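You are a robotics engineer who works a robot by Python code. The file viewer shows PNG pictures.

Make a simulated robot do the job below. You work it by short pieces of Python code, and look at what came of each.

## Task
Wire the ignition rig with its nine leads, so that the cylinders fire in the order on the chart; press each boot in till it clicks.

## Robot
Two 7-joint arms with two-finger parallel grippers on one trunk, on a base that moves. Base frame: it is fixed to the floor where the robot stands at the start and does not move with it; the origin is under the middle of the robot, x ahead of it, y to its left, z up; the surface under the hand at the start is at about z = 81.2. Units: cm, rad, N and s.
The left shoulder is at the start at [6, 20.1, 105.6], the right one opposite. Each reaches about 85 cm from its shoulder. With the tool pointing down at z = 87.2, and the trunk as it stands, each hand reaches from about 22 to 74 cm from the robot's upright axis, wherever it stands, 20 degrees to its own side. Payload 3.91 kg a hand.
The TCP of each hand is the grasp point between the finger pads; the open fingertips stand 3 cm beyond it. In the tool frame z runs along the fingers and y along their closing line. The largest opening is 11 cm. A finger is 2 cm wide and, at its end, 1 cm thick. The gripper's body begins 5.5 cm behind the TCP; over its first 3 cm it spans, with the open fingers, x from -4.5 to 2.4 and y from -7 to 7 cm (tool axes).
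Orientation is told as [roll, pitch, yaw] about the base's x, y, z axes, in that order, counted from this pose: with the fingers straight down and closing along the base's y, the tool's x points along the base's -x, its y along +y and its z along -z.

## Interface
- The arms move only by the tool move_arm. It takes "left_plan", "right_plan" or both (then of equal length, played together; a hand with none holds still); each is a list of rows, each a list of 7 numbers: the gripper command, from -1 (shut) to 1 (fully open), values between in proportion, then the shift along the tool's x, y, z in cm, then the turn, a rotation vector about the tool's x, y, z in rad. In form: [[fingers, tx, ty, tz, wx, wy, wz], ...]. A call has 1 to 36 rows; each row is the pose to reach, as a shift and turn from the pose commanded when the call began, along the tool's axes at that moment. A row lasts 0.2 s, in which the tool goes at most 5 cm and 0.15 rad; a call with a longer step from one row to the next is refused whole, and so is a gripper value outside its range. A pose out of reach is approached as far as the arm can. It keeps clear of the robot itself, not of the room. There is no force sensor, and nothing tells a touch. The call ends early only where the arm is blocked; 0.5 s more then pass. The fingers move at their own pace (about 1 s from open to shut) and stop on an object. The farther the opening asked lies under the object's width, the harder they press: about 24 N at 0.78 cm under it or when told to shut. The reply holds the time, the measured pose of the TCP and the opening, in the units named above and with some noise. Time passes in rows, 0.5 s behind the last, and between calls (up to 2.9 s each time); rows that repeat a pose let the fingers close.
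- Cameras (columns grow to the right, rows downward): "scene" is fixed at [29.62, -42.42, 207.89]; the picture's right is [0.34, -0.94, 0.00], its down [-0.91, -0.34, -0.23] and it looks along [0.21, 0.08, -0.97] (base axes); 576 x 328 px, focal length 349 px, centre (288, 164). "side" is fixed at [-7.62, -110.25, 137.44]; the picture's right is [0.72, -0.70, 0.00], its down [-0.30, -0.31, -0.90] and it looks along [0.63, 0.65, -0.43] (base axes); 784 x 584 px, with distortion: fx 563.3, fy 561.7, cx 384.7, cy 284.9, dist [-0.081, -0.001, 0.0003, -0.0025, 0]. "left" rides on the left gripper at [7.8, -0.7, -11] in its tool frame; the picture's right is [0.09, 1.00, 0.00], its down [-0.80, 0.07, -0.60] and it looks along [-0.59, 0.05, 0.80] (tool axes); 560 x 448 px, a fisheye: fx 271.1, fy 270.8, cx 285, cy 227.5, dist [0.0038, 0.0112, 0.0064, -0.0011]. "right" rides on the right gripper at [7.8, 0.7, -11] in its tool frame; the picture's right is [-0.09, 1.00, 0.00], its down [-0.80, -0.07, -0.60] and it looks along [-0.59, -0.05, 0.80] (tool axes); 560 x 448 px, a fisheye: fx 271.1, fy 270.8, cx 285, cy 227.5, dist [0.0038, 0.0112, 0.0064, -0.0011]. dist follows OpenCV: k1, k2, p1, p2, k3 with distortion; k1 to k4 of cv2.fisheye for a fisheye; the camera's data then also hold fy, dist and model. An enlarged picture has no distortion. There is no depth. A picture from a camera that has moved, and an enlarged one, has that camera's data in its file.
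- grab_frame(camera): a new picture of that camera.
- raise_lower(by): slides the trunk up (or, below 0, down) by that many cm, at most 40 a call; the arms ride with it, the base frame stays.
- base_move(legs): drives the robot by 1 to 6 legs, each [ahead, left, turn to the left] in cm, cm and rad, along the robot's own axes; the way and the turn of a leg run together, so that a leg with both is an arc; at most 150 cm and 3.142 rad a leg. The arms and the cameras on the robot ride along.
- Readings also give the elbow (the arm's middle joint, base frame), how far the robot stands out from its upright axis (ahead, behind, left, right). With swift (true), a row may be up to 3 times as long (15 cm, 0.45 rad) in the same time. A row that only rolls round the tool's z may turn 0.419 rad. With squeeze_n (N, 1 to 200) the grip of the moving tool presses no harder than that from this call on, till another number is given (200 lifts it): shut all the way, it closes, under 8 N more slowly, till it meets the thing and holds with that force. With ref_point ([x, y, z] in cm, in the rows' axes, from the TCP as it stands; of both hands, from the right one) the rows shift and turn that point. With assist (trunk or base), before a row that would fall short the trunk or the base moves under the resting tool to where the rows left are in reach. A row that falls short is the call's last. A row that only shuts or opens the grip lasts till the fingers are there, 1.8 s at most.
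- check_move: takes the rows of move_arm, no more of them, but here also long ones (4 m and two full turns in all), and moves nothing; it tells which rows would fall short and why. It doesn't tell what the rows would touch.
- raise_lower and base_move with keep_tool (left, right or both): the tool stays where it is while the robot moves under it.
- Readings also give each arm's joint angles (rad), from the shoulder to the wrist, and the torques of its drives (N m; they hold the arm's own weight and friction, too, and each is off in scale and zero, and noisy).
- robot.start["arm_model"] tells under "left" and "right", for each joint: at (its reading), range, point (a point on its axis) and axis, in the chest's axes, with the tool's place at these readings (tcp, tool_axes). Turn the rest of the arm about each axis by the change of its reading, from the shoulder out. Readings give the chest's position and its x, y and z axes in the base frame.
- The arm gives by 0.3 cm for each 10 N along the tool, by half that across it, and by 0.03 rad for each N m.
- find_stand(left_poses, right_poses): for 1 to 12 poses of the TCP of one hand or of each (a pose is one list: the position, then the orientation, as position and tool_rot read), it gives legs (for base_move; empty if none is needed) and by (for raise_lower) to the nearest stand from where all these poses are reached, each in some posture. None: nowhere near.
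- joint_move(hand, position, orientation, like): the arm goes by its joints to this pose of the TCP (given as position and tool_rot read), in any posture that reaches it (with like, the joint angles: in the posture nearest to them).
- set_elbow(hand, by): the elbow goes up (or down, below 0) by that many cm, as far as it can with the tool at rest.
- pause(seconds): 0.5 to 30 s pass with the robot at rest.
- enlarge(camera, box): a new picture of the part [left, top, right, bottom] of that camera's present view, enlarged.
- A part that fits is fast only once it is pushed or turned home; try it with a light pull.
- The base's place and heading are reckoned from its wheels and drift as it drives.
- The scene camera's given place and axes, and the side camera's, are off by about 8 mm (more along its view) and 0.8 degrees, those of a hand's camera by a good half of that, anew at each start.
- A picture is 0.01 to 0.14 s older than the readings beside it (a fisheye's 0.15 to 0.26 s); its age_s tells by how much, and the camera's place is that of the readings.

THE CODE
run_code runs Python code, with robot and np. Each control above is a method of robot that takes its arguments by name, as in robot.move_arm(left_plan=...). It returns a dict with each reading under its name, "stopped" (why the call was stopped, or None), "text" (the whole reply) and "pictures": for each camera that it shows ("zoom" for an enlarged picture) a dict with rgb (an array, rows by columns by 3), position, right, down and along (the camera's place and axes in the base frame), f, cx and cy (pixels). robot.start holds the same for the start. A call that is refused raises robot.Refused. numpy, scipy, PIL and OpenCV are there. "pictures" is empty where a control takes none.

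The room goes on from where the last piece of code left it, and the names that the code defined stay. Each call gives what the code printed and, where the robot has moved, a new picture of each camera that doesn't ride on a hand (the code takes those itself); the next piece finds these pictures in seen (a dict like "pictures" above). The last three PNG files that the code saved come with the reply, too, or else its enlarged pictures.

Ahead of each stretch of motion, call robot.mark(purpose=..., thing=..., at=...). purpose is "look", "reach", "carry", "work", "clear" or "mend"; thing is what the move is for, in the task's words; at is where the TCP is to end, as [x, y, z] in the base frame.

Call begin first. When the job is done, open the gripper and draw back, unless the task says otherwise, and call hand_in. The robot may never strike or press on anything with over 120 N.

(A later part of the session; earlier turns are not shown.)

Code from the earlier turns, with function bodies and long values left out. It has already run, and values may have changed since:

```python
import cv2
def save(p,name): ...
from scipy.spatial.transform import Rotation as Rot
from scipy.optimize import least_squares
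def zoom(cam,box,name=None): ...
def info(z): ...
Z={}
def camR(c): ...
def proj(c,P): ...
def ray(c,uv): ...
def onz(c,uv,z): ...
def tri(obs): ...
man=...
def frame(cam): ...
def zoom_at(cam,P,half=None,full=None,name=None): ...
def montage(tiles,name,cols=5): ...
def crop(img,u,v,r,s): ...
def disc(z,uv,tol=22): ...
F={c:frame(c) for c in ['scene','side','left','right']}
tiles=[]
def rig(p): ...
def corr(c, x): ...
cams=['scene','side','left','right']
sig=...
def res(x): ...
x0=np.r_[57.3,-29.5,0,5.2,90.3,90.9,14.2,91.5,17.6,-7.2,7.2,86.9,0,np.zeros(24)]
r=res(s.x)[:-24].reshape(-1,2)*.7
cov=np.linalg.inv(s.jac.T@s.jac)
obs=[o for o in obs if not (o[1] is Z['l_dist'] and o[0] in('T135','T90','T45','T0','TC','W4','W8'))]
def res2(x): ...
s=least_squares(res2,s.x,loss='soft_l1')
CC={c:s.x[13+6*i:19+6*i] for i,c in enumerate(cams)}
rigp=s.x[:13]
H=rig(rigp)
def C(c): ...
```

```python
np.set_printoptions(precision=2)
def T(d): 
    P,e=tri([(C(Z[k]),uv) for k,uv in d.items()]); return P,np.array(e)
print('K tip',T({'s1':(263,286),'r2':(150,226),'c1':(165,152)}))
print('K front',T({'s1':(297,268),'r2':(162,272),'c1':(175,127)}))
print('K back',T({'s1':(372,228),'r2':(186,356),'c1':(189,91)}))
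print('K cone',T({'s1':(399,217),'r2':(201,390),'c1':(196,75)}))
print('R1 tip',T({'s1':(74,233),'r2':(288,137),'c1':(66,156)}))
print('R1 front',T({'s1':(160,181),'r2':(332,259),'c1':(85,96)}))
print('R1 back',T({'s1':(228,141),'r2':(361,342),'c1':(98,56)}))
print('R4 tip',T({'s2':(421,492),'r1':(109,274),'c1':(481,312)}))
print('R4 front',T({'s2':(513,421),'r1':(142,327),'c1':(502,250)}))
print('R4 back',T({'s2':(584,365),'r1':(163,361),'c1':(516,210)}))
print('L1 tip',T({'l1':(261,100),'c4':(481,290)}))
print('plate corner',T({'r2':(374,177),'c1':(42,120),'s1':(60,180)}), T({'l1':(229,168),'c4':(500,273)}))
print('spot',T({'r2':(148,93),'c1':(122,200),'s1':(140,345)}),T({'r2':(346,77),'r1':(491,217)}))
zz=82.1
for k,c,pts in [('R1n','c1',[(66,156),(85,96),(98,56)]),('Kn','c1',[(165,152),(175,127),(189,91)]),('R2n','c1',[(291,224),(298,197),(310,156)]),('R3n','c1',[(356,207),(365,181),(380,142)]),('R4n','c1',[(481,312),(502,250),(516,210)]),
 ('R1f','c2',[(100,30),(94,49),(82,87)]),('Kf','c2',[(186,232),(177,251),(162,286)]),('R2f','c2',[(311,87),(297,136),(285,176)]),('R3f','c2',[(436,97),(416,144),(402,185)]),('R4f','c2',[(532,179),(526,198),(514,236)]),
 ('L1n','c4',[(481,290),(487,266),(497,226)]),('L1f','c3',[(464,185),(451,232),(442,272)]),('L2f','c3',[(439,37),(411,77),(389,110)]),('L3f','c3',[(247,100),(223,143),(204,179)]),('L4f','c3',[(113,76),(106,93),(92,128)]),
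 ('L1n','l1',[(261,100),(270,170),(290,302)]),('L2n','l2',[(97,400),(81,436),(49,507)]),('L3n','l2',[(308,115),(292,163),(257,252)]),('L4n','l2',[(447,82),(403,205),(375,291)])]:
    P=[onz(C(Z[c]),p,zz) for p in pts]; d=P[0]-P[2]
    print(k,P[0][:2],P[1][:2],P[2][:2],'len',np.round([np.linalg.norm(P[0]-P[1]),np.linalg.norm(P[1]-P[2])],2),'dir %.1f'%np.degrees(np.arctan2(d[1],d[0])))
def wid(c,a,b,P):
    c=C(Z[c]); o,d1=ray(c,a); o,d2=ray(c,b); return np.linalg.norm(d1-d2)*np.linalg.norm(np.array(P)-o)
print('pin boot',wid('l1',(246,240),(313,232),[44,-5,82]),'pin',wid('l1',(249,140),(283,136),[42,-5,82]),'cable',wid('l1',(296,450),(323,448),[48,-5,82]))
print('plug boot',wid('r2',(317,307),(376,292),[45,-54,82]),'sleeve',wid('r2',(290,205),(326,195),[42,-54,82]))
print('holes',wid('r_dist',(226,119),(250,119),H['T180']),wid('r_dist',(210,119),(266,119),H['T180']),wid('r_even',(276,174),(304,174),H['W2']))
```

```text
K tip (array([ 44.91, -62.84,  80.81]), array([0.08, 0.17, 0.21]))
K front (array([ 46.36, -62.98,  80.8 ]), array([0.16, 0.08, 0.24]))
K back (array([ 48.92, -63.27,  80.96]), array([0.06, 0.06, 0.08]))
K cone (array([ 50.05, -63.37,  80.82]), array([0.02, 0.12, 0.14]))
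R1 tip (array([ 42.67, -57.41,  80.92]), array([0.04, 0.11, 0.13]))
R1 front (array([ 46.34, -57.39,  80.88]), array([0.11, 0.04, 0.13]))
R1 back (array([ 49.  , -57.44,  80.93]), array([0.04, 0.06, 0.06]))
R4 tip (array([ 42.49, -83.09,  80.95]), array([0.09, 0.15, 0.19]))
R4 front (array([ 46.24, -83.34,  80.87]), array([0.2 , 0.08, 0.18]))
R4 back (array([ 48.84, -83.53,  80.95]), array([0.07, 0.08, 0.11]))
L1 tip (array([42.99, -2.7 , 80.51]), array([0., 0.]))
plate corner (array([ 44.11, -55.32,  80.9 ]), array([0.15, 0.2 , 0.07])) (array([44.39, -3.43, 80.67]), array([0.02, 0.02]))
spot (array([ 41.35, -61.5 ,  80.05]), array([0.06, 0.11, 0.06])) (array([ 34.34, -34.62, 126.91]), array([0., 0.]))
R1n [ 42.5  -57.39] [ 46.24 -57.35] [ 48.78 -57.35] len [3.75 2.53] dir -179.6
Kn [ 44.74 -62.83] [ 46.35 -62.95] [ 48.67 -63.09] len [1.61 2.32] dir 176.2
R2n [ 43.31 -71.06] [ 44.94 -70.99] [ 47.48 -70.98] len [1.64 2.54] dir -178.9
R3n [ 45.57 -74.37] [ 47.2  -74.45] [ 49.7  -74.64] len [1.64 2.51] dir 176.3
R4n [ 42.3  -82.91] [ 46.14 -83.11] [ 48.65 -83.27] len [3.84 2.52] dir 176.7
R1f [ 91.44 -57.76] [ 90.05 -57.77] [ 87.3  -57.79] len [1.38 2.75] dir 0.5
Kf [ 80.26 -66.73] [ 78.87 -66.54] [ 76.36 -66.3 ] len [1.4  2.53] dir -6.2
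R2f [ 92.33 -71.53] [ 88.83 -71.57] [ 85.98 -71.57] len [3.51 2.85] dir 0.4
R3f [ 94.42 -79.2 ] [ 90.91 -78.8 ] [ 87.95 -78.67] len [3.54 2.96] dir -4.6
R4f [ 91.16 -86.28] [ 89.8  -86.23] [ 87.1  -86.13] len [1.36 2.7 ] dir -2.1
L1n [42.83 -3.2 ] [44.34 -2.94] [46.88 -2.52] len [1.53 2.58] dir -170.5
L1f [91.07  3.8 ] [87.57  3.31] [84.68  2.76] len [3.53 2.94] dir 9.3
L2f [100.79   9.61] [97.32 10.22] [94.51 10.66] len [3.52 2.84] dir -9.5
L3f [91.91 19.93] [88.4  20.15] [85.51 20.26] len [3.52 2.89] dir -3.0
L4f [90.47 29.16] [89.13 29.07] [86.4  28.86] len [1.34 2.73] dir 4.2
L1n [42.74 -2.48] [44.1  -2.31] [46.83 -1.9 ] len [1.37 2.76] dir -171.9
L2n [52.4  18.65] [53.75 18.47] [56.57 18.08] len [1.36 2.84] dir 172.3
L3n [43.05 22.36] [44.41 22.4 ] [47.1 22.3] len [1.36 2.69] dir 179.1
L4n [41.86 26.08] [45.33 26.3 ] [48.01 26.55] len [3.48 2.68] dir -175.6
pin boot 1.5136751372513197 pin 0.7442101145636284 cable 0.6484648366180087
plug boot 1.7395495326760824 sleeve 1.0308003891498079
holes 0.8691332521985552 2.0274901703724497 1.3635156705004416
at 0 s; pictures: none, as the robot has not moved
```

```python
Z['g1']=zoom('side',[195,20,345,210],'a.png'); Z['g2']=zoom('side',[110,40,250,190],'b.png'); Z['g3']=zoom('side',[0,250,400,584],'c.png')
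S=C(F['scene']); D=C(F['side'])
def T2(a,b): P,e=tri([(S,a),(D,b)]); return P,np.array(e)
print('chart top L',T2((249,21),(379,150)),'top R',T2((374,49),(527,177)),'bottom R',T2((353,120),(483,307)), 'bottom L',onz(S,(247,95),80.1))
print('chart foot',onz(D,(524,281),80.1),onz(D,(489,309),80.1))
print('table corners',onz(S,(437,275),80.1),onz(S,(477,110),80.1),onz(S,(178,9),80.1),onz(S,(134,160),80.1),onz(D,(565,568),80.1),onz(D,(737,355),80.1))
print('plate', [onz(C(Z['c_rig']),p,81.0) for p in[(186,31),(462,125),(401,306),(111,197)]])
print('bank', [onz(C(Z['s_even']),p,86.3) for p in[(68,292),(218,372),(716,117),(585,52)]])
print('base front',tri([(C(F['right']),(372,27)),(C(F['left']),(280,27))]))
print('rail',onz(D,(783,333),88),onz(S,(575,120),88))
```

```text
chart top L (array([ 92.88,  -5.32, 106.24]), array([0.07, 0.07])) top R (array([ 97.17, -46.94, 106.32]), array([0.04, 0.04])) bottom R (array([ 81.97, -49.14,  81.16]), array([0.38, 0.38])) bottom L [78.3  -7.22 80.1 ]
chart foot [100.97 -46.76  80.1 ] [ 83.38 -49.33  80.1 ]
table corners [ 38.3  -94.33  80.1 ] [103.19 -93.41  80.1 ] [104.38  34.19  80.1 ] [39.25 22.92 80.1 ] [ 37.61 -94.28  80.1 ] [102.39 -94.68  80.1 ]
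plate [array([77.12, -4.17, 81.  ]), array([ 77.29, -55.61,  81.  ]), array([ 44.19, -55.45,  81.  ]), array([44.64, -3.6 , 81.  ])]
bank [array([ 46.07, -44.99,  86.3 ]), array([ 46.34, -52.6 ,  86.3 ]), array([ 73.6 , -53.06,  86.3 ]), array([ 74.39, -45.53,  86.3 ])]
base front (array([25.06,  0.27, 16.04]), [np.float64(0.9770268785716039), np.float64(0.9770268785716069)])
rail [ 101.43 -100.96   88.  ] [ 107.04 -124.37   88.  ]
at 0 s; pictures: a.png, b.png, c.png
```

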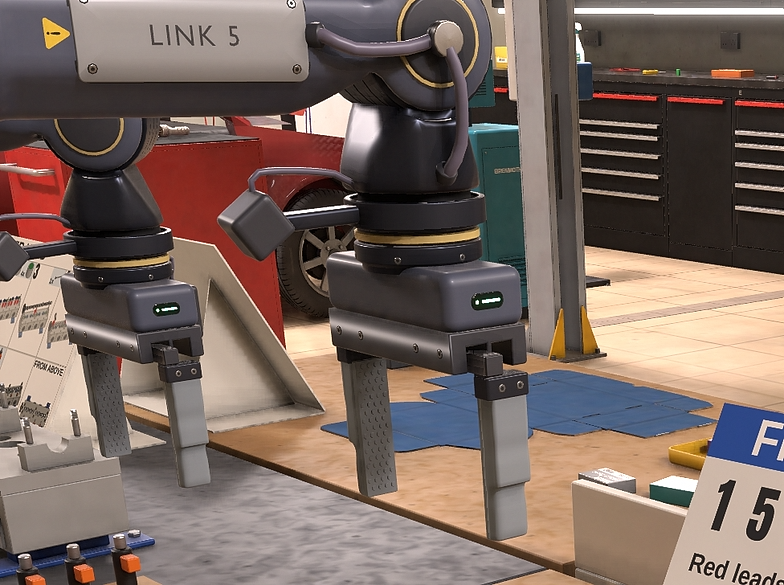

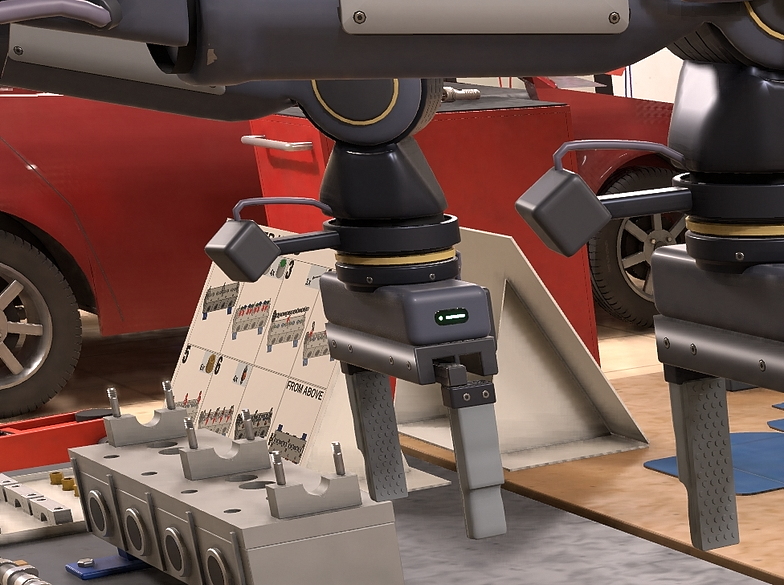

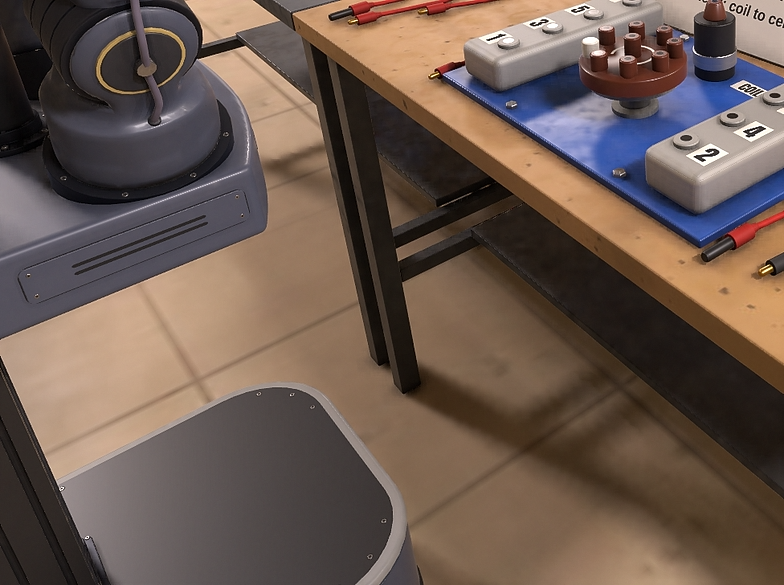

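```python
AM=robot.start['arm_model']
R0t=np.diag([-1.,1,-1])
def rpy2R(r): return Rot.from_euler('xyz',r).as_matrix()@R0t
def R2rpy(R): return Rot.from_matrix(R@R0t.T).as_euler('xyz')
def rod(a,t):
    K=np.array([[0,-a[2],a[1]],[a[2],0,-a[0]],[-a[1],a[0],0]]); return np.eye(3)+np.sin(t)*K+(1-np.cos(t))*K@K
for h in AM:
    m=AM[h]; m['ax']=np.array(m['axis'])/np.linalg.norm(m['axis'],axis=1)[:,None]; m['pt']=np.array(m['point']); m['rg']=np.array(m['range']); m['Rt']=Rot.from_matrix(np.array(m['tool_axes']).T).as_matrix()
def fk(h,q,full=False):
    m=AM[h]; R=np.eye(3); t=np.zeros(3); pts=[];axs=[]
    for i in range(7):
        pts.append(R@m['pt'][i]+t); axs.append(R@m['ax'][i])
        Ri=rod(m['ax'][i],q[i]-m['at'][i]); t=t+R@(m['pt'][i]-Ri@m['pt'][i]); R=R@Ri
    p=R@m['tcp']+t; Rt=R@m['Rt']
    return (p,Rt,np.array(pts),np.array(axs)) if full else (p,Rt)
def ik(h,p,R,q0,chest,it=60,w=0.15):
    m=AM[h]; q=np.array(q0,float); p=np.array(p)-chest; mid=m['rg'].mean(1); half=(m['rg'][:,1]-m['rg'][:,0])/2
    for k in range(it):
        pp,RR,pts,axs=fk(h,q,True); e=np.r_[(p-pp)/30,Rot.from_matrix(R@RR.T).as_rotvec()]
        J=np.vstack([np.cross(axs,pp-pts).T/30,axs.T]); Ji=J.T@np.linalg.inv(J@J.T+1e-4*np.eye(6))
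        u=(q-mid)/half; g=-w*u**5/half*(k<it-8)
        dq=Ji@e+(np.eye(7)-Ji@J)@g; dq*=min(1,0.3/max(1e-9,np.abs(dq).max())); q=np.clip(q+dq,m['rg'][:,0],m['rg'][:,1])
    pp,RR=fk(h,q); return q,np.linalg.norm(p-pp)+30*Rot.from_matrix(R@RR.T).magnitude()
def ikbest(h,p,R,chest,n=8):
    m=AM[h]; rng=np.random.default_rng(0); out=[]
    for i in range(n):
        q0=np.array(m['at'])+(rng.normal(size=7)*[.5,.4,.6,.3,1.2,.6,1.5] if i else 0); q0=np.clip(q0,m['rg'][:,0],m['rg'][:,1])
        q,e=ik(h,p,R,q0,chest); mg=np.min(np.minimum(q-m['rg'][:,0],m['rg'][:,1]-q)); out.append((e>0.1,e if e>0.1 else -mg,q))
    out.sort(key=lambda o:o[:2]); return out[0]
d2r=np.radians
def pdir(a): a=d2r(a); return np.array([np.sin(a),0,np.cos(a)])
def ddir(a): s=np.sign(a); a=d2r(abs(a)); return np.array([-s*np.cos(a),0,np.sin(a)])
def Rfrom(a,pw,dw):
    A=np.stack([pdir(a),ddir(a),np.cross(pdir(a),ddir(a))],1); B=np.stack([pw,dw,np.cross(pw,dw)],1); return B@A.T
def az(t): return np.array([np.cos(d2r(t)),np.sin(d2r(t)),0])
DOWN=np.array([0,0,-1.])
def Rpick(a,psi): return Rfrom(a,az(psi),DOWN)
def Rins(a,phi): return Rfrom(a,DOWN,-az(phi))
def gpt(a,r=0.8,clear=0.2):
    s=np.sign(a); b=d2r(abs(a)); dn=np.cos(b)+3*np.sin(b)+clear-r
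    A=np.array([-1,(dn-np.cos(b))/np.sin(b)]); x=(3*np.sin(b)-dn)/max(np.cos(b),1e-6)
    B=np.array([x,3]) if x<1 else np.array([1,(dn+np.cos(b))/np.sin(b)]); m=(A+B)/2
    return np.array([s*m[0],0,m[1]])
ends={'R1n':(47.6,-57.4,180),'Kn':(47.6,-63.1,176),'R2n':(46.3,-71.1,181),'R3n':(48.5,-74.6,176),'R4n':(47.5,-83.4,177),'R1f':(89.3,-57.9,0.5),'Kf':(78.2,-66.6,-6),'R2f':(88,-71.8,0),'R3f':(90,-78.9,-5),'R4f':(89,-86.5,-2),
'L1n':(45.6,-2.3,188),'L1f':(86.6,3.4,9),'L2f':(96.5,10.9,-9),'L3f':(87.5,20.7,-3),'L4f':(88.3,29.5,4),'L2n':(55.6,18.7,172),'L3n':(46,22.9,179),'L4n':(46.9,27,184)}
for chest in [np.array([13,-29.4,105.6])]:
  for k,(x,y,ps) in ends.items():
    h='left' if k[0]=='L' else 'right'
    for a in ([45] if k[-1]=='n' else [45,-60]):
        R=Rpick(a,ps); p=np.array([x,y,80.9])-R@gpt(a); b=ikbest(h,p,R,chest); print(k,a,'FAIL' if b[0] else 'ok','%.2f'%b[1],b[2])
  for h,k,a,ph in [('right','T0',45,180),('right','T180',45,180),('right','T180',-60,180),('right','T0',45,-90),('right','T0',45,90),('right','W2',45,-90),('right','W8',45,-60),('right','W2',45,-45),('right','W2',-70,-90),('right','W8',-70,-90),('right','COIL',45,-90),('right','COIL',-70,-90)]:
    R=Rins(a,ph); p=H[k]+[0,0,1.8]-R@gpt(a); b=ikbest(h,p,R,chest); print(k,a,ph,'FAIL' if b[0] else 'ok','%.2f'%b[1],b[2])
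print('chest front',onz(C(Z['g3']),(262,160),88),onz(C(Z['g3']),(262,160),85),onz(C(Z['g3']),(225,85),88),'shelf',[onz(C(Z['g3']),(472,232),z) for z in (18,25,30)],'leg',onz(C(Z['g3']),(405,393),0),'base',onz(C(Z['g3']),(360,430),16))
```

```text
R1n 45 ok -0.66 [-0.2   1.06 -0.65  1.57  0.06  1.35 -0.26]
Kn 45 ok -0.63 [-0.09  1.06 -0.73  1.5   0.06  1.38 -0.35]
R2n 45 ok -0.66 [ 0.01  1.07 -0.82  1.43 -0.    1.35 -0.55]
R3n 45 ok -0.53 [ 0.13  1.11 -0.81  1.23  0.03  1.48 -0.55]
R4n 45 ok -0.46 [ 0.3   1.18 -0.9   1.    0.06  1.54 -0.73]
R1f 45 ok -0.87 [-0.02  1.19 -0.46  1.08  1.13  0.18  1.96]
R1f -60 ok -0.75 [ 0.08  1.23 -0.23  0.79 -0.06  0.57 -0.15]
Kf 45 ok -1.10 [ 0.71  0.96  0.51  1.53  0.93 -0.34  1.47]
Kf -60 ok -1.15 [ 0.27  0.91 -0.1   1.34 -0.37  0.29  0.02]
R2f 45 ok -0.88 [ 0.25  1.16 -0.41  0.92  1.02  0.37  1.9 ]
R2f -60 ok -0.55 [ 0.32  1.24 -0.17  0.58  0.07  0.71 -0.46]
R3f 45 ok -0.52 [ 0.34  1.32 -0.58  0.55  0.93  0.53  2.21]
R3f -60 FAIL 1.76 [ 0.47  1.47  1.02  0.06 -1.14  1.01 -0.4 ]
R4f 45 FAIL 1.51 [ 0.63  1.39  0.27  0.2  -0.02  0.73  2.34]
R4f -60 FAIL 37.78 [ 0.4   1.58  0.9   0.03 -0.81  1.25 -0.86]
L1n 45 ok -0.70 [-0.05  0.95 -0.44  1.65 -0.04  1.31 -0.05]
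L1f 45 ok -0.97 [ 0.11  1.09 -0.23  1.2  -1.47  0.06 -1.81]
L1f -60 ok -0.91 [ 0.08  1.14 -0.29  0.95 -0.12  0.48  0.03]
L2f 45 FAIL 1.98 [ 0.41  1.5   0.49  0.13 -0.33  0.75  2.42]
L2f -60 FAIL 25.76 [ 0.32  1.6   0.04  0.03 -0.1   1.3  -0.58]
L3f 45 ok -0.62 [ 0.33  1.29 -0.76  0.65  1.31  0.68  1.86]
L3f -60 FAIL 0.42 [ 0.52  1.42  0.51  0.13 -0.54  1.   -0.59]
L4f 45 FAIL 10.18 [ 0.65  1.52 -0.99  0.03  1.18  0.83  2.43]
L4f -60 FAIL 16.75 [ 0.54  1.48  0.74  0.03 -0.7   1.17 -0.71]
L2n 45 ok -0.38 [ 0.18  1.25 -0.78  0.87 -0.04  1.63 -0.67]
L3n 45 ok -0.58 [ 0.23  1.12 -0.86  1.17 -0.03  1.43 -0.72]
L4n 45 ok -0.43 [ 0.38  1.18 -0.86  0.92  0.02  1.57 -0.74]
T0 45 180 ok -0.59 [-0.94  0.78 -0.38  2.06 -1.82  0.47  2.33]
T180 45 180 ok -0.33 [-1.06  0.68 -0.2   2.32 -1.79  0.68  2.51]
T180 -60 180 ok -0.26 [-1.14  0.87 -0.2   2.39 -2.03  0.99 -0.22]
T0 45 -90 ok -0.99 [-0.02  0.75  0.1   1.67  0.54  0.76 -1.88]
T0 45 90 ok -0.43 [-0.98  1.37 -0.67  1.   -0.23  1.57  2.21]
W2 45 -90 ok -0.62 [ 0.47  0.5   0.07  2.03  0.49  0.85 -2.35]
W8 45 -60 ok -0.29 [ 0.28  1.23  0.3   0.64  0.01  1.71 -2.14]
W2 45 -45 ok -0.69 [ 0.48  0.77  0.39  1.66 -0.1   1.32 -2.32]
W2 -70 -90 ok -0.75 [0.64 0.73 0.05 1.91 0.72 1.19 0.47]
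W8 -70 -90 ok -0.71 [0.74 1.24 0.79 1.04 0.08 1.3  1.24]
COIL 45 -90 ok -1.08 [ 0.12  0.95  0.36  1.26  0.18  0.93 -1.59]
COIL -70 -90 ok -0.97 [0.26 1.06 0.35 1.26 0.68 1.03 1.09]
chest front [ 15.26 -21.23  88.  ] [ 16.62 -15.85  85.  ] [18.44 -1.2  88.  ] shelf [array([68.34, 42.77, 18.  ]), array([63.92, 33.81, 25.  ]), array([60.76, 27.41, 30.  ])] leg [42.64 28.75  0.  ] base [27.61 10.32 16.  ]
at 0 s; pictures: none, as the robot has not moved
```

```python
LOG=[]
robot.mark(purpose='reach',thing='red lead',at=[56.8,-14,110.5])
r=robot.base_move(legs=[[12.5,-18,0]]); last=r; LOG.append(r); print(r['text'])
F={c:frame(c) for c in cams}
save(cv2.resize(F['left']['rgb'],None,fx=2,fy=2,interpolation=cv2.INTER_CUBIC),'a.png'); save(cv2.resize(F['right']['rgb'],None,fx=2,fy=2,interpolation=cv2.INTER_CUBIC),'b.png')
```

```text
time: 2.0
left_position: [56.79, -13.87, 110.65]
left_tool_rot: [0.002, 0.005, -0.002]
left_width: 11.02
left_joint angles: [-0.621, 0.496, -0.089, 1.445, -0.262, 1.395, 0.611]
left_joint torques: [-5.17, -7.75, 2.29, -4.38, 0.05, 0.0, -0.1]
left_elbow: [31.17, 4.05, 136.83]
right_position: [54.41, -53.25, 115.76]
right_tool_rot: [0.002, 0.003, -0.001]
right_width: 11.02
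right_joint angles: [-0.03, 0.15, -0.162, 1.398, -0.321, 1.55, -0.131]
right_joint torques: [-2.61, -12.97, 2.86, -5.64, -0.01, 0.04, 0.01]
right_elbow: [23.22, -49.04, 136.92]
trunk travel left (down, up): [-50.0, 9.0]
robot x, y, heading: [11.9, -17.81, -0.001]
stands out: [49.7, 28.7, 29.7, 42.6]
chest position: [12.62, -17.69, 105.59]
chest axes: [[1.0, -0.0021, -0.0019], [0.0021, 1.0, 0.0009], [0.0019, -0.0009, 1.0]]
at 2 s; pictures: scene, side, a.png, b.png
```

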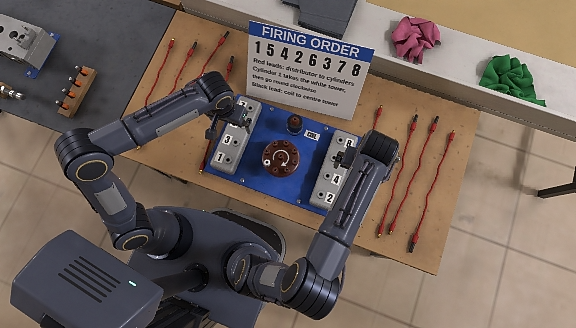

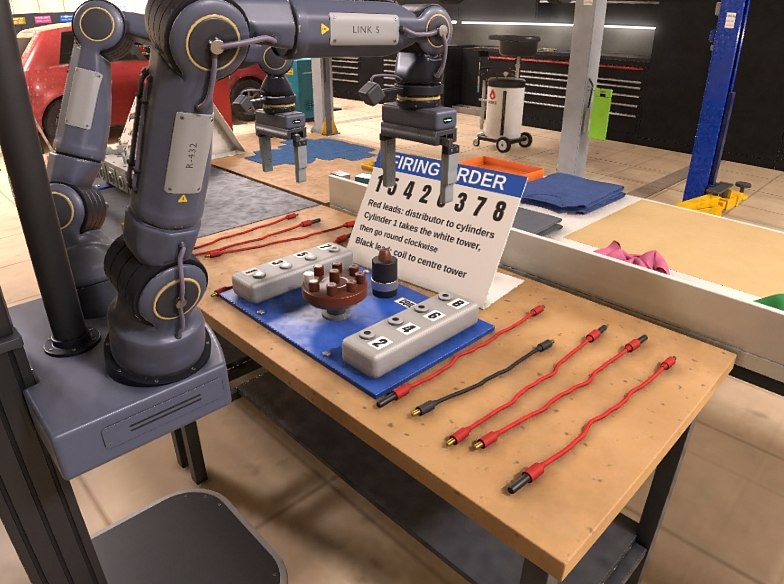

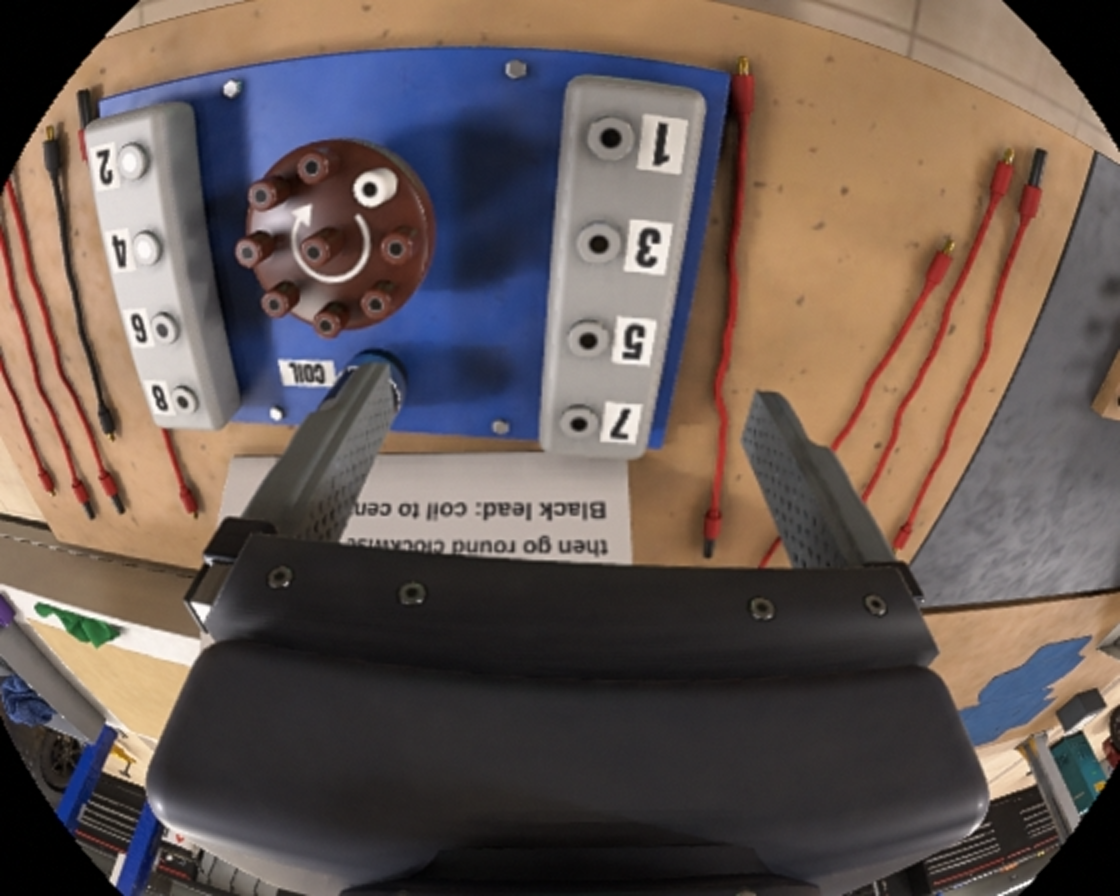

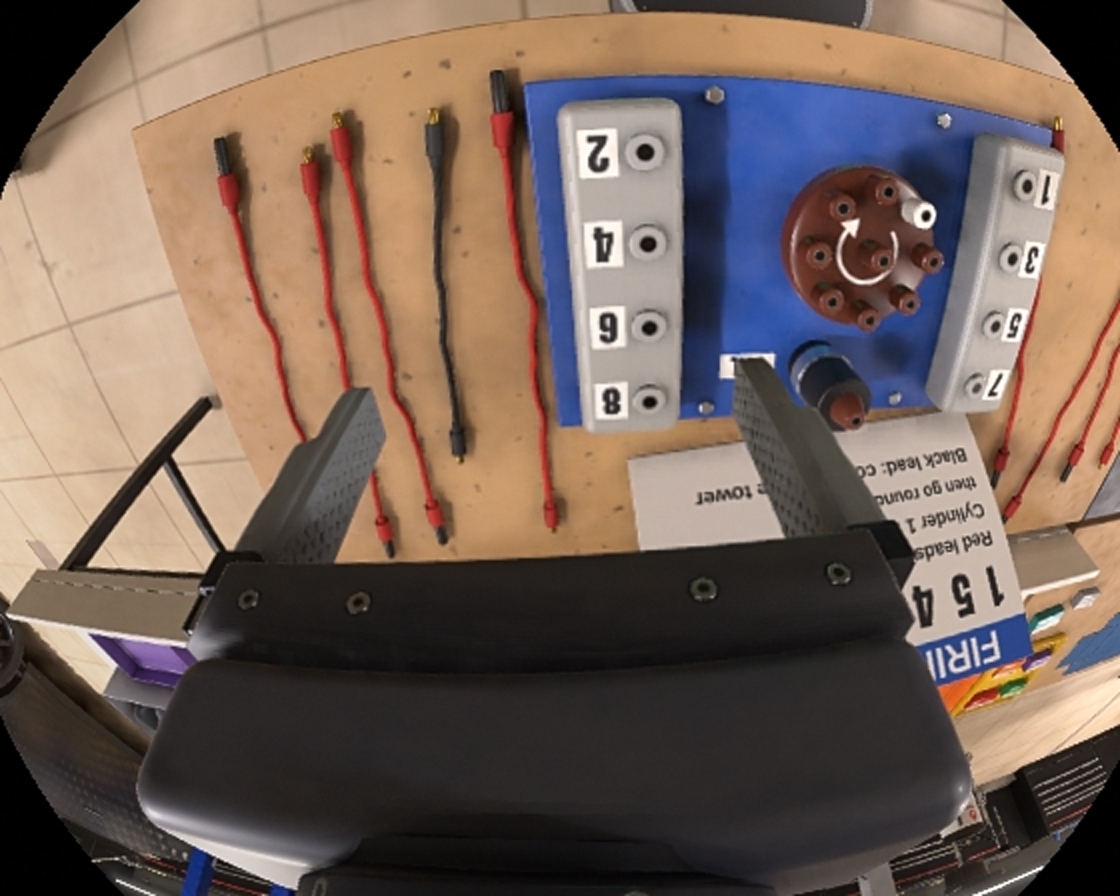

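```python
from scipy import ndimage as ndi
def meas(r,h): return np.array(r[h+'_position'],float),rpy2R(r[h+'_tool_rot'])
np.set_printoptions(precision=3)
CT={}
for h in ['left','right']:
    acc=[]
    for rr,c in [(robot.start,robot.start['pictures'][h]),(last,F[h]),(last,frame(h))]:
        p,R=meas(rr,h); t=R.T@(c['position']-p); M=camR(c)@R; print(h,t,M.ravel()); acc.append((t,M))
    CT[h]=(np.mean([a[0] for a in acc],0),Rot.from_matrix([a[1] for a in acc]).mean().as_matrix())
def rectify(z,P,half=1.8,res=0.02):
    n=int(half/res); g=np.arange(-n,n+1)*res; X,Y=np.meshgrid(g,g)
    uv=proj(z,np.stack([X.ravel()+P[0],Y.ravel()+P[1],np.full(X.size,P[2])],1)).astype(np.float32)
    return cv2.remap(np.ascontiguousarray(z['rgb']),uv[:,0].reshape(X.shape),uv[:,1].reshape(X.shape),cv2.INTER_CUBIC),n
def find_hole(z,P,kind,search=0.7,res=0.02):
    im,n=rectify(z,P,res=res); g=ndi.gaussian_filter(im.astype(float).mean(2),1.0)
    r0=(0.66 if kind=='W' else 0.43)/res
    gy,gx=np.gradient(g); th=np.linspace(0,2*np.pi,48,endpoint=False); cs,sn=np.cos(th),np.sin(th)
    m=int(search/res); off=np.arange(-m,m+1,1); OX,OY=np.meshgrid(off,off); sc=np.zeros(OX.shape)
    for c_,s_ in zip(cs,sn):
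        xs=np.round(n+OX+r0*c_).astype(int); ys=np.round(n+OY+r0*s_).astype(int); v=gx[ys,xs]*c_+gy[ys,xs]*s_; sc+=np.sign(v)*np.sqrt(np.abs(v))
    i=np.unravel_index(np.argmax(np.abs(sc)),sc.shape); sg=np.sign(sc[i]); c=np.array([n+OX[i],n+OY[i]],float); rad=r0
    for it in range(2):
        rs=np.arange(-5,5.01,0.25)+rad; prof=ndi.map_coordinates(g,[c[1]+np.outer(sn,rs),c[0]+np.outer(cs,rs)],order=1); d=ndi.gaussian_filter1d(np.gradient(prof,axis=1),2,axis=1)*sg
        rr=rs[d.argmax(1)]; pts=c+np.stack([rr*cs,rr*sn],1)
        f=least_squares(lambda x:np.linalg.norm(pts-x[:2],axis=1)-x[2],[*c,rad],loss='cauchy',f_scale=1.0); c=f.x[:2]; rad=f.x[2]
    q=np.mean(np.abs(f.fun)<1.6); Q=np.array([P[0]+(c[0]-n)*res,P[1]+(c[1]-n)*res,P[2]])
    t=im.copy(); cv2.circle(t,(int(c[0]*16),int(c[1]*16)),int(rad*16),(0,255,0) if q>0.8 else (255,0,255),1,cv2.LINE_AA,4)
    return Q,q,rad*res,t
def hole_views(cam,keys,cf=None,full=None,search=0.7,show=None,qmin=0.8):
    cf=cf or C; full=full or frame(cam); fc=cf(full); out=[];tiles=[]; hh,ww=full['rgb'].shape[:2]
    for k in keys:
        uv=proj(fc,H[k])[0]
        if not(8<uv[0]<ww-8 and 8<uv[1]<hh-8) or (cam in('left','right') and np.hypot(uv[0]-285,uv[1]-227)>285): continue
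        half=max(ww/12., 2.2*full['f']/np.linalg.norm(H[k]-fc['position']))
        z=zoom_at(cam,H[k],half=half,full=fc); zc=cf(z); Q,q,rad,t=find_hole(zc,H[k],k[0],search)
        ok=q>qmin and abs(rad-(0.66 if k[0]=='W' else 0.43))<0.05
        cv2.putText(t,'%s %.2f %.2f %s'%(k,q,rad,'' if ok else 'X'),(2,12),0,0.45,(255,255,0)); tiles.append(t)
        if ok: d=camR(zc)@(Q-zc['position']); out.append((k,d/np.linalg.norm(d)))
    if show and tiles: montage(tiles,show,6)
    return {'cam':cam,'c':{k:v for k,v in full.items() if k!='rgb'},'obs':out,'stand':STAND},tiles
STAND=1; VIEWS=[]; alltiles=[]
for cam in cams:
    v,t=hole_views(cam,list(H)); VIEWS.append(v); alltiles+=[cv2.resize(x,(110,110),interpolation=cv2.INTER_AREA) for x in t]; print(cam,[k for k,_ in v['obs']])
montage(alltiles,'a.png',12)
Z['fl']=zoom('left',[120,170,215,285]); Z['fr']=zoom('left',[360,180,455,295]); montage([Z['fl']['rgb'],Z['fr']['rgb']],'b.png')
```

```text
left [  7.643  -0.759 -11.108] [ 0.089  0.996 -0.    -0.799  0.071 -0.597 -0.595  0.053  0.802]
left [  7.663  -0.583 -10.863] [ 0.088  0.996 -0.    -0.798  0.071 -0.598 -0.596  0.053  0.801]
left [  7.663  -0.583 -10.863] [ 0.088  0.996 -0.    -0.798  0.071 -0.598 -0.596  0.053  0.801]
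right [  7.77    0.67  -10.901] [-0.089  0.996  0.002 -0.802 -0.071 -0.594 -0.591 -0.054  0.805]
right [  7.794   0.824 -11.065] [-0.09   0.996 -0.002 -0.801 -0.073 -0.594 -0.592 -0.052  0.804]
right [  7.794   0.824 -11.065] [-0.09   0.996 -0.002 -0.801 -0.073 -0.594 -0.592 -0.052  0.804]
scene ['T0', 'T45', 'T90', 'T135', 'T180', 'T225', 'T270', 'T315', 'TC', 'COIL', 'W1', 'W2', 'W3', 'W4', 'W6', 'W7', 'W8']
side ['T0', 'T45', 'T90', 'T225', 'T270', 'T315', 'TC', 'COIL', 'W2', 'W4', 'W6', 'W7', 'W8']
left ['T0', 'T45', 'T90', 'T135', 'T180', 'T225', 'T270', 'T315', 'TC', 'W1', 'W3', 'W5', 'W6', 'W7', 'W8']
right ['T0', 'T45', 'T90', 'T135', 'T180', 'T225', 'T270', 'T315', 'TC', 'COIL', 'W1', 'W2', 'W3', 'W4', 'W5', 'W6', 'W7', 'W8']
at 2 s; pictures: a.png, b.png
```

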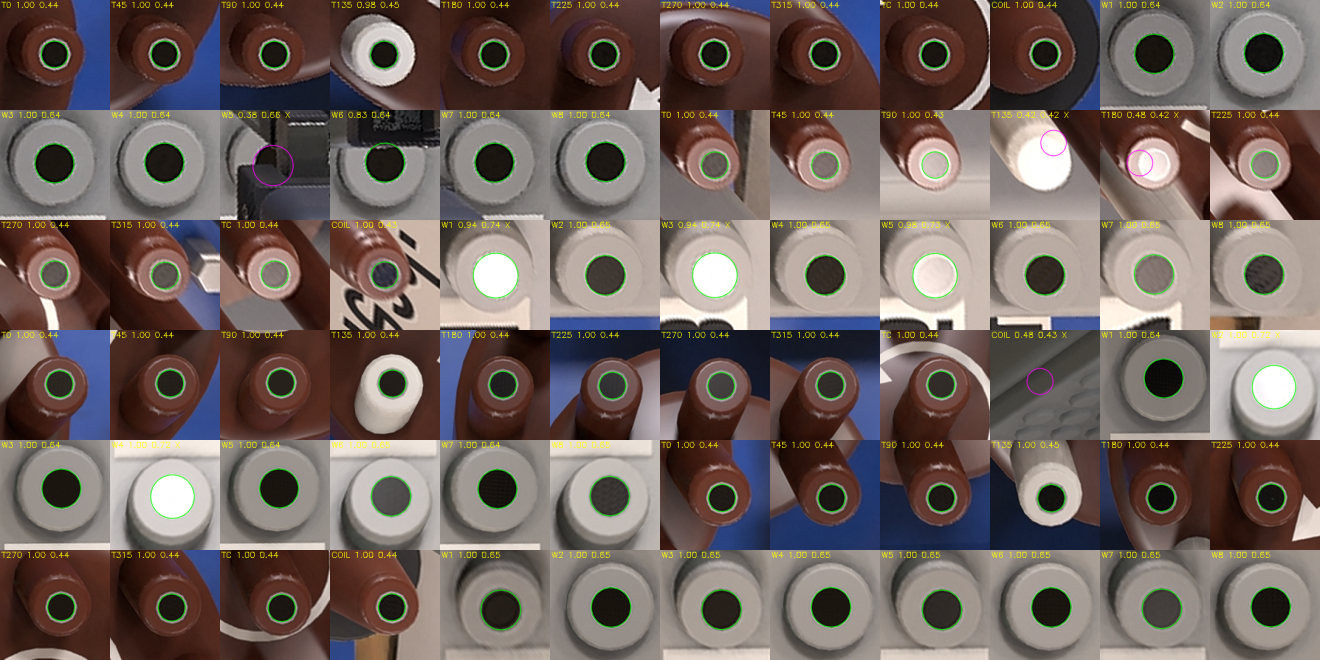

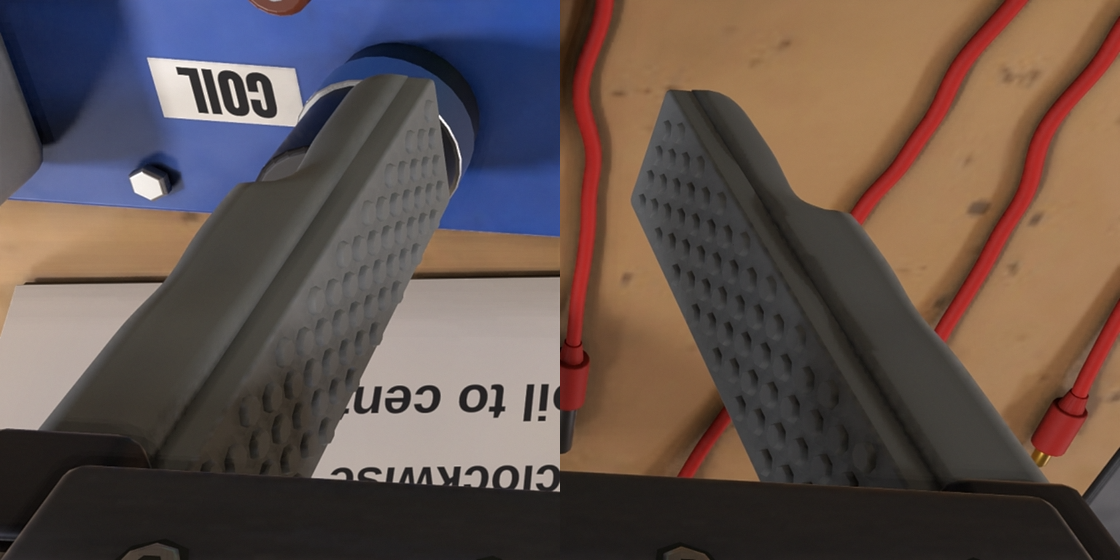

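```python
Z['fl2']=zoom('right',[120,180,215,295]); Z['fr2']=zoom('right',[355,168,450,283])
t=[]
for k,pts in [('fl',[(433,80),(448,186)]),('fr',[(108,92),(71,201)])]:
    for p in pts:
        c=crop(Z[k]['rgb'],*p,25,5); cv2.drawMarker(c,(125,125),(0,255,0),cv2.MARKER_CROSS,8); t.append(c)
montage(t,'a.png',4); montage([Z['fl2']['rgb'],Z['fr2']['rgb']],'b.png')
```

```text
at 2 s; pictures: a.png, b.png
```

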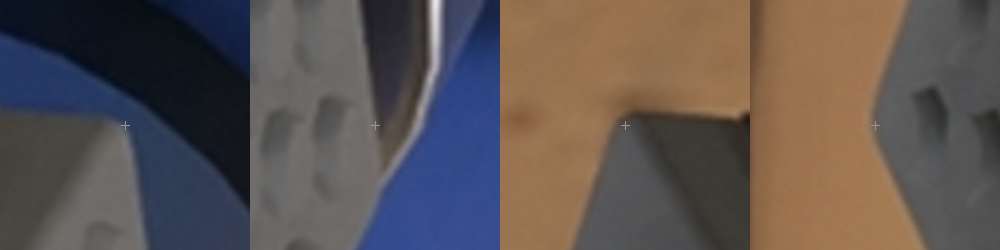

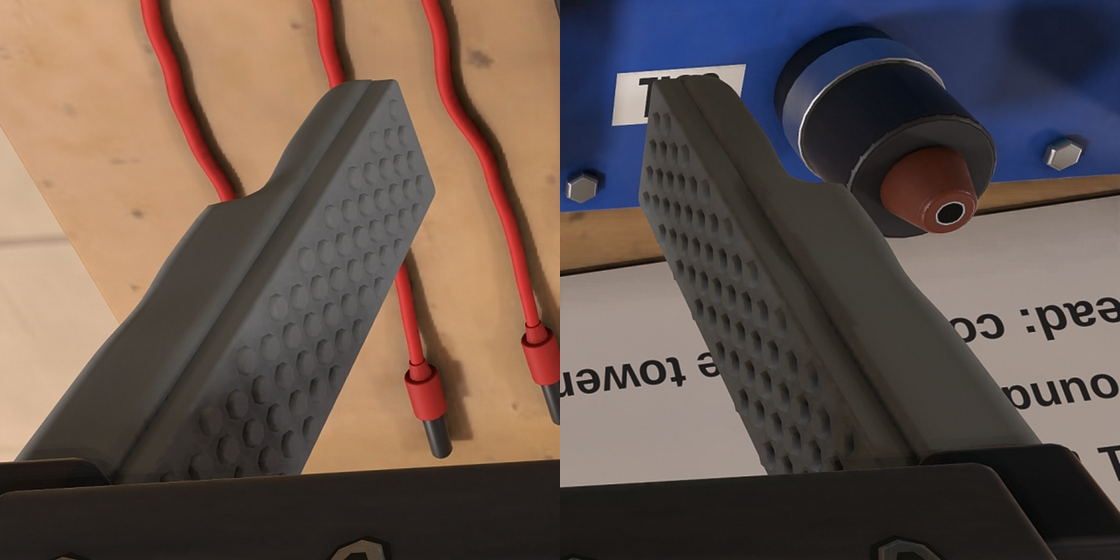

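```python
def cdir(z,uv): d=np.array([(uv[0]-z['cx'])/z['f'],(uv[1]-z['cy'])/z['f'],1]); return d/np.linalg.norm(d)
FING=[('left',cdir(Z['fl'],(433,79)),1,-1),('left',cdir(Z['fl'],(450,197)),-1,-1),('left',cdir(Z['fr'],(108,89)),1,1),('left',cdir(Z['fr'],(70,201)),-1,1),
('right',cdir(Z['fl2'],(394,80)),1,-1),('right',cdir(Z['fl2'],(436,192)),-1,-1),('right',cdir(Z['fr2'],(91,76)),1,1),('right',cdir(Z['fr2'],(80,197)),-1,1)]
def mount(sgn):
    t=np.array([7.78,0.69*sgn,-11.0]); al=np.array([-0.594,-0.0528*sgn,0.8027]); al/=np.linalg.norm(al); ri=np.array([-0.0886*sgn,0.996,0]); ri-=al*(ri@al); ri/=np.linalg.norm(ri)
    return t,np.array([ri,np.cross(al,ri),al])
CT={'left':mount(-1),'right':mount(1)}
# start views (stand 0)
for cam in ['left','right']:
    o=[(k,cdir(c,uv)) for k,c,uv in obs if c['cam']==cam]
    c=dict(robot.start['pictures'][cam]); c.pop('rgb'); c['cam']=cam
    VIEWS.append({'cam':cam,'c':c,'obs':o,'stand':0,'sig':0.001})
def tcp_of(c):
    t,M=CT[c['cam']]; R=Rot.from_matrix(camR(c).T@M).as_matrix(); return np.array(c['position'])-R@t,R
def BA(views,ref,verbose=True,sp=0.07,sr=0.002):
    global CC,H,rigp
    hv=[v for v in views if v['cam'] in('left','right')]; st=sorted({v['stand'] for v in hv}-{ref})
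    nb=7+24+2+3*len(st)
    def unpack(x):
        rp=np.array([x[0],x[1],x[2],5.2,x[3],x[3]+x[4],14,x[3]+x[5],17.5,-7,7,x[3]+x[6],0]); return rp,{c:x[7+6*i:13+6*i] for i,c in enumerate(cams)}
    def f(x,split=False):
        rp,cc=unpack(x); G=rig(rp); out=[]; j=0; parts=[]
        for v in views:
            if not v['obs']: continue
            c=corr(v['c'],cc[v['cam']]); pos=c['position']; Rm=camR(c); P=np.array([G[k] for k,_ in v['obs']])
            if v['cam'] in('left','right'):
                e=x[nb+6*hv_i[id(v)]:nb+6*hv_i[id(v)]+6]; tp=v['tp']; dR=Rot.from_rotvec(e[3:]).as_matrix(); pos=tp+e[:3]+dR@(pos-tp); Rm=Rm@dR.T
                if v['stand']!=ref:
                    s_=x[33+3*st.index(v['stand']):36+3*st.index(v['stand'])]; dR=rod([0,0,1],s_[2]); o=np.array([12,-25,0.]); pos=o+dR@(pos-o)+[s_[0],s_[1],0]; Rm=Rm@dR.T
            q=(P-pos)@Rm.T; q/=np.linalg.norm(q,axis=1)[:,None]; D=np.array([d for _,d in v['obs']])
            rr=(q-D)/v.get('sig',0.0004 if v['cam'] in('left','right') else 0.00015); out.append(rr.ravel()); parts.append(rr)
        fr=[]
        for h,d,sx,sy in FING:
            t,M=CT[h]; c=corr({'position':t,'right':M[0],'down':M[1],'along':M[2]},cc[h]); q=camR(c)@(np.array([sx*x[31],sy*5.5,x[32]])-c['position']); fr.append((q/np.linalg.norm(q)-d)/0.0015)
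        out.append(np.ravel(fr)); out.append([(x[31]-1)/0.1,(x[32]-3)/0.07])
        for i,c in enumerate(cams): out.append(x[7+6*i:13+6*i]/sig[c])
        out.append(x[33:nb]/np.tile([.25,.25,.003],len(st))); out.append(x[nb:]/np.tile([sp]*3+[sr]*3,len(hv)))
        return (parts,np.array(fr)) if split else np.concatenate(out)
    hv_i={id(v):i for i,v in enumerate(hv)}
    for v in hv: v['tp']=tcp_of(v['c'])[0]
    x0=np.r_[rigp[0],rigp[1],rigp[2],rigp[4],0.6,1.2,-3.6,np.concatenate([CC[c] for c in cams]),1,3,np.zeros(3*len(st)+6*len(hv))]
    s=least_squares(f,x0,loss='soft_l1',f_scale=2,x_scale='jac',max_nfev=30); rigp,CC=unpack(s.x); H=rig(rigp)
    if verbose:
        sd=np.sqrt(np.diag(np.linalg.inv(s.jac.T@s.jac))); print('rig',s.x[:7],'sd',sd[:7]); 
        for i,c in enumerate(cams): print(c,CC[c],'sd',sd[7+6*i:13+6*i])
        print('finger',s.x[31:33],'stands',s.x[33:nb]); parts,fr=f(s.x,True); print('rms',[round(float(np.sqrt((p**2).sum(1).mean())),1) for p in parts],'fing',np.linalg.norm(fr,axis=1)); print(s.x[nb:].reshape(-1,6))
    return s
s=BA(VIEWS,1)
for h in['left','right']: p,R=tcp_of(F[h]); print(p,R2rpy(R),last[h+'_position'],last[h+'_tool_rot'])
```

```text
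rig [ 57.003 -29.289  -0.008  90.345   0.594   1.198  -3.607] sd [0.057 0.057 0.002 0.087 0.015 0.018 0.012]
scene [ 0.649  0.28   0.995  0.001 -0.008  0.001] sd [0.175 0.202 0.098 0.002 0.001 0.002]
side [ 0.047  0.01   0.064 -0.002 -0.001  0.002] sd [0.183 0.115 0.101 0.001 0.002 0.001]
left [-0.021 -0.419 -0.16   0.005 -0.004  0.006] sd [0.034 0.053 0.066 0.002 0.002 0.002]
right [ 0.424 -0.44  -0.17  -0.005  0.006 -0.   ] sd [0.037 0.052 0.067 0.002 0.002 0.001]
finger [0.952 2.98 ] stands [ 0.217 -0.028 -0.   ]
rms [0.2, 0.4, 0.4, 0.4, 0.9, 0.1] fing [0.145 1.154 0.54  0.723 0.42  0.563 1.163 0.596]
[[-0.028  0.065  0.098  0.001  0.    -0.002]
 [ 0.011 -0.051 -0.008 -0.001 -0.001  0.001]
 [-0.002 -0.019 -0.065  0.001  0.    -0.001]
 [ 0.018  0.017 -0.007  0.001 -0.     0.001]]
[ 56.929 -13.761 110.529] [ 0.002  0.003 -0.002] [56.79, -13.87, 110.65] [0.002, 0.005, -0.002]
[ 54.367 -53.104 115.804] [ 0.004  0.006 -0.002] [54.41, -53.25, 115.76] [0.002, 0.003, -0.001]
at 2 s; pictures: none, as the robot has not moved
```

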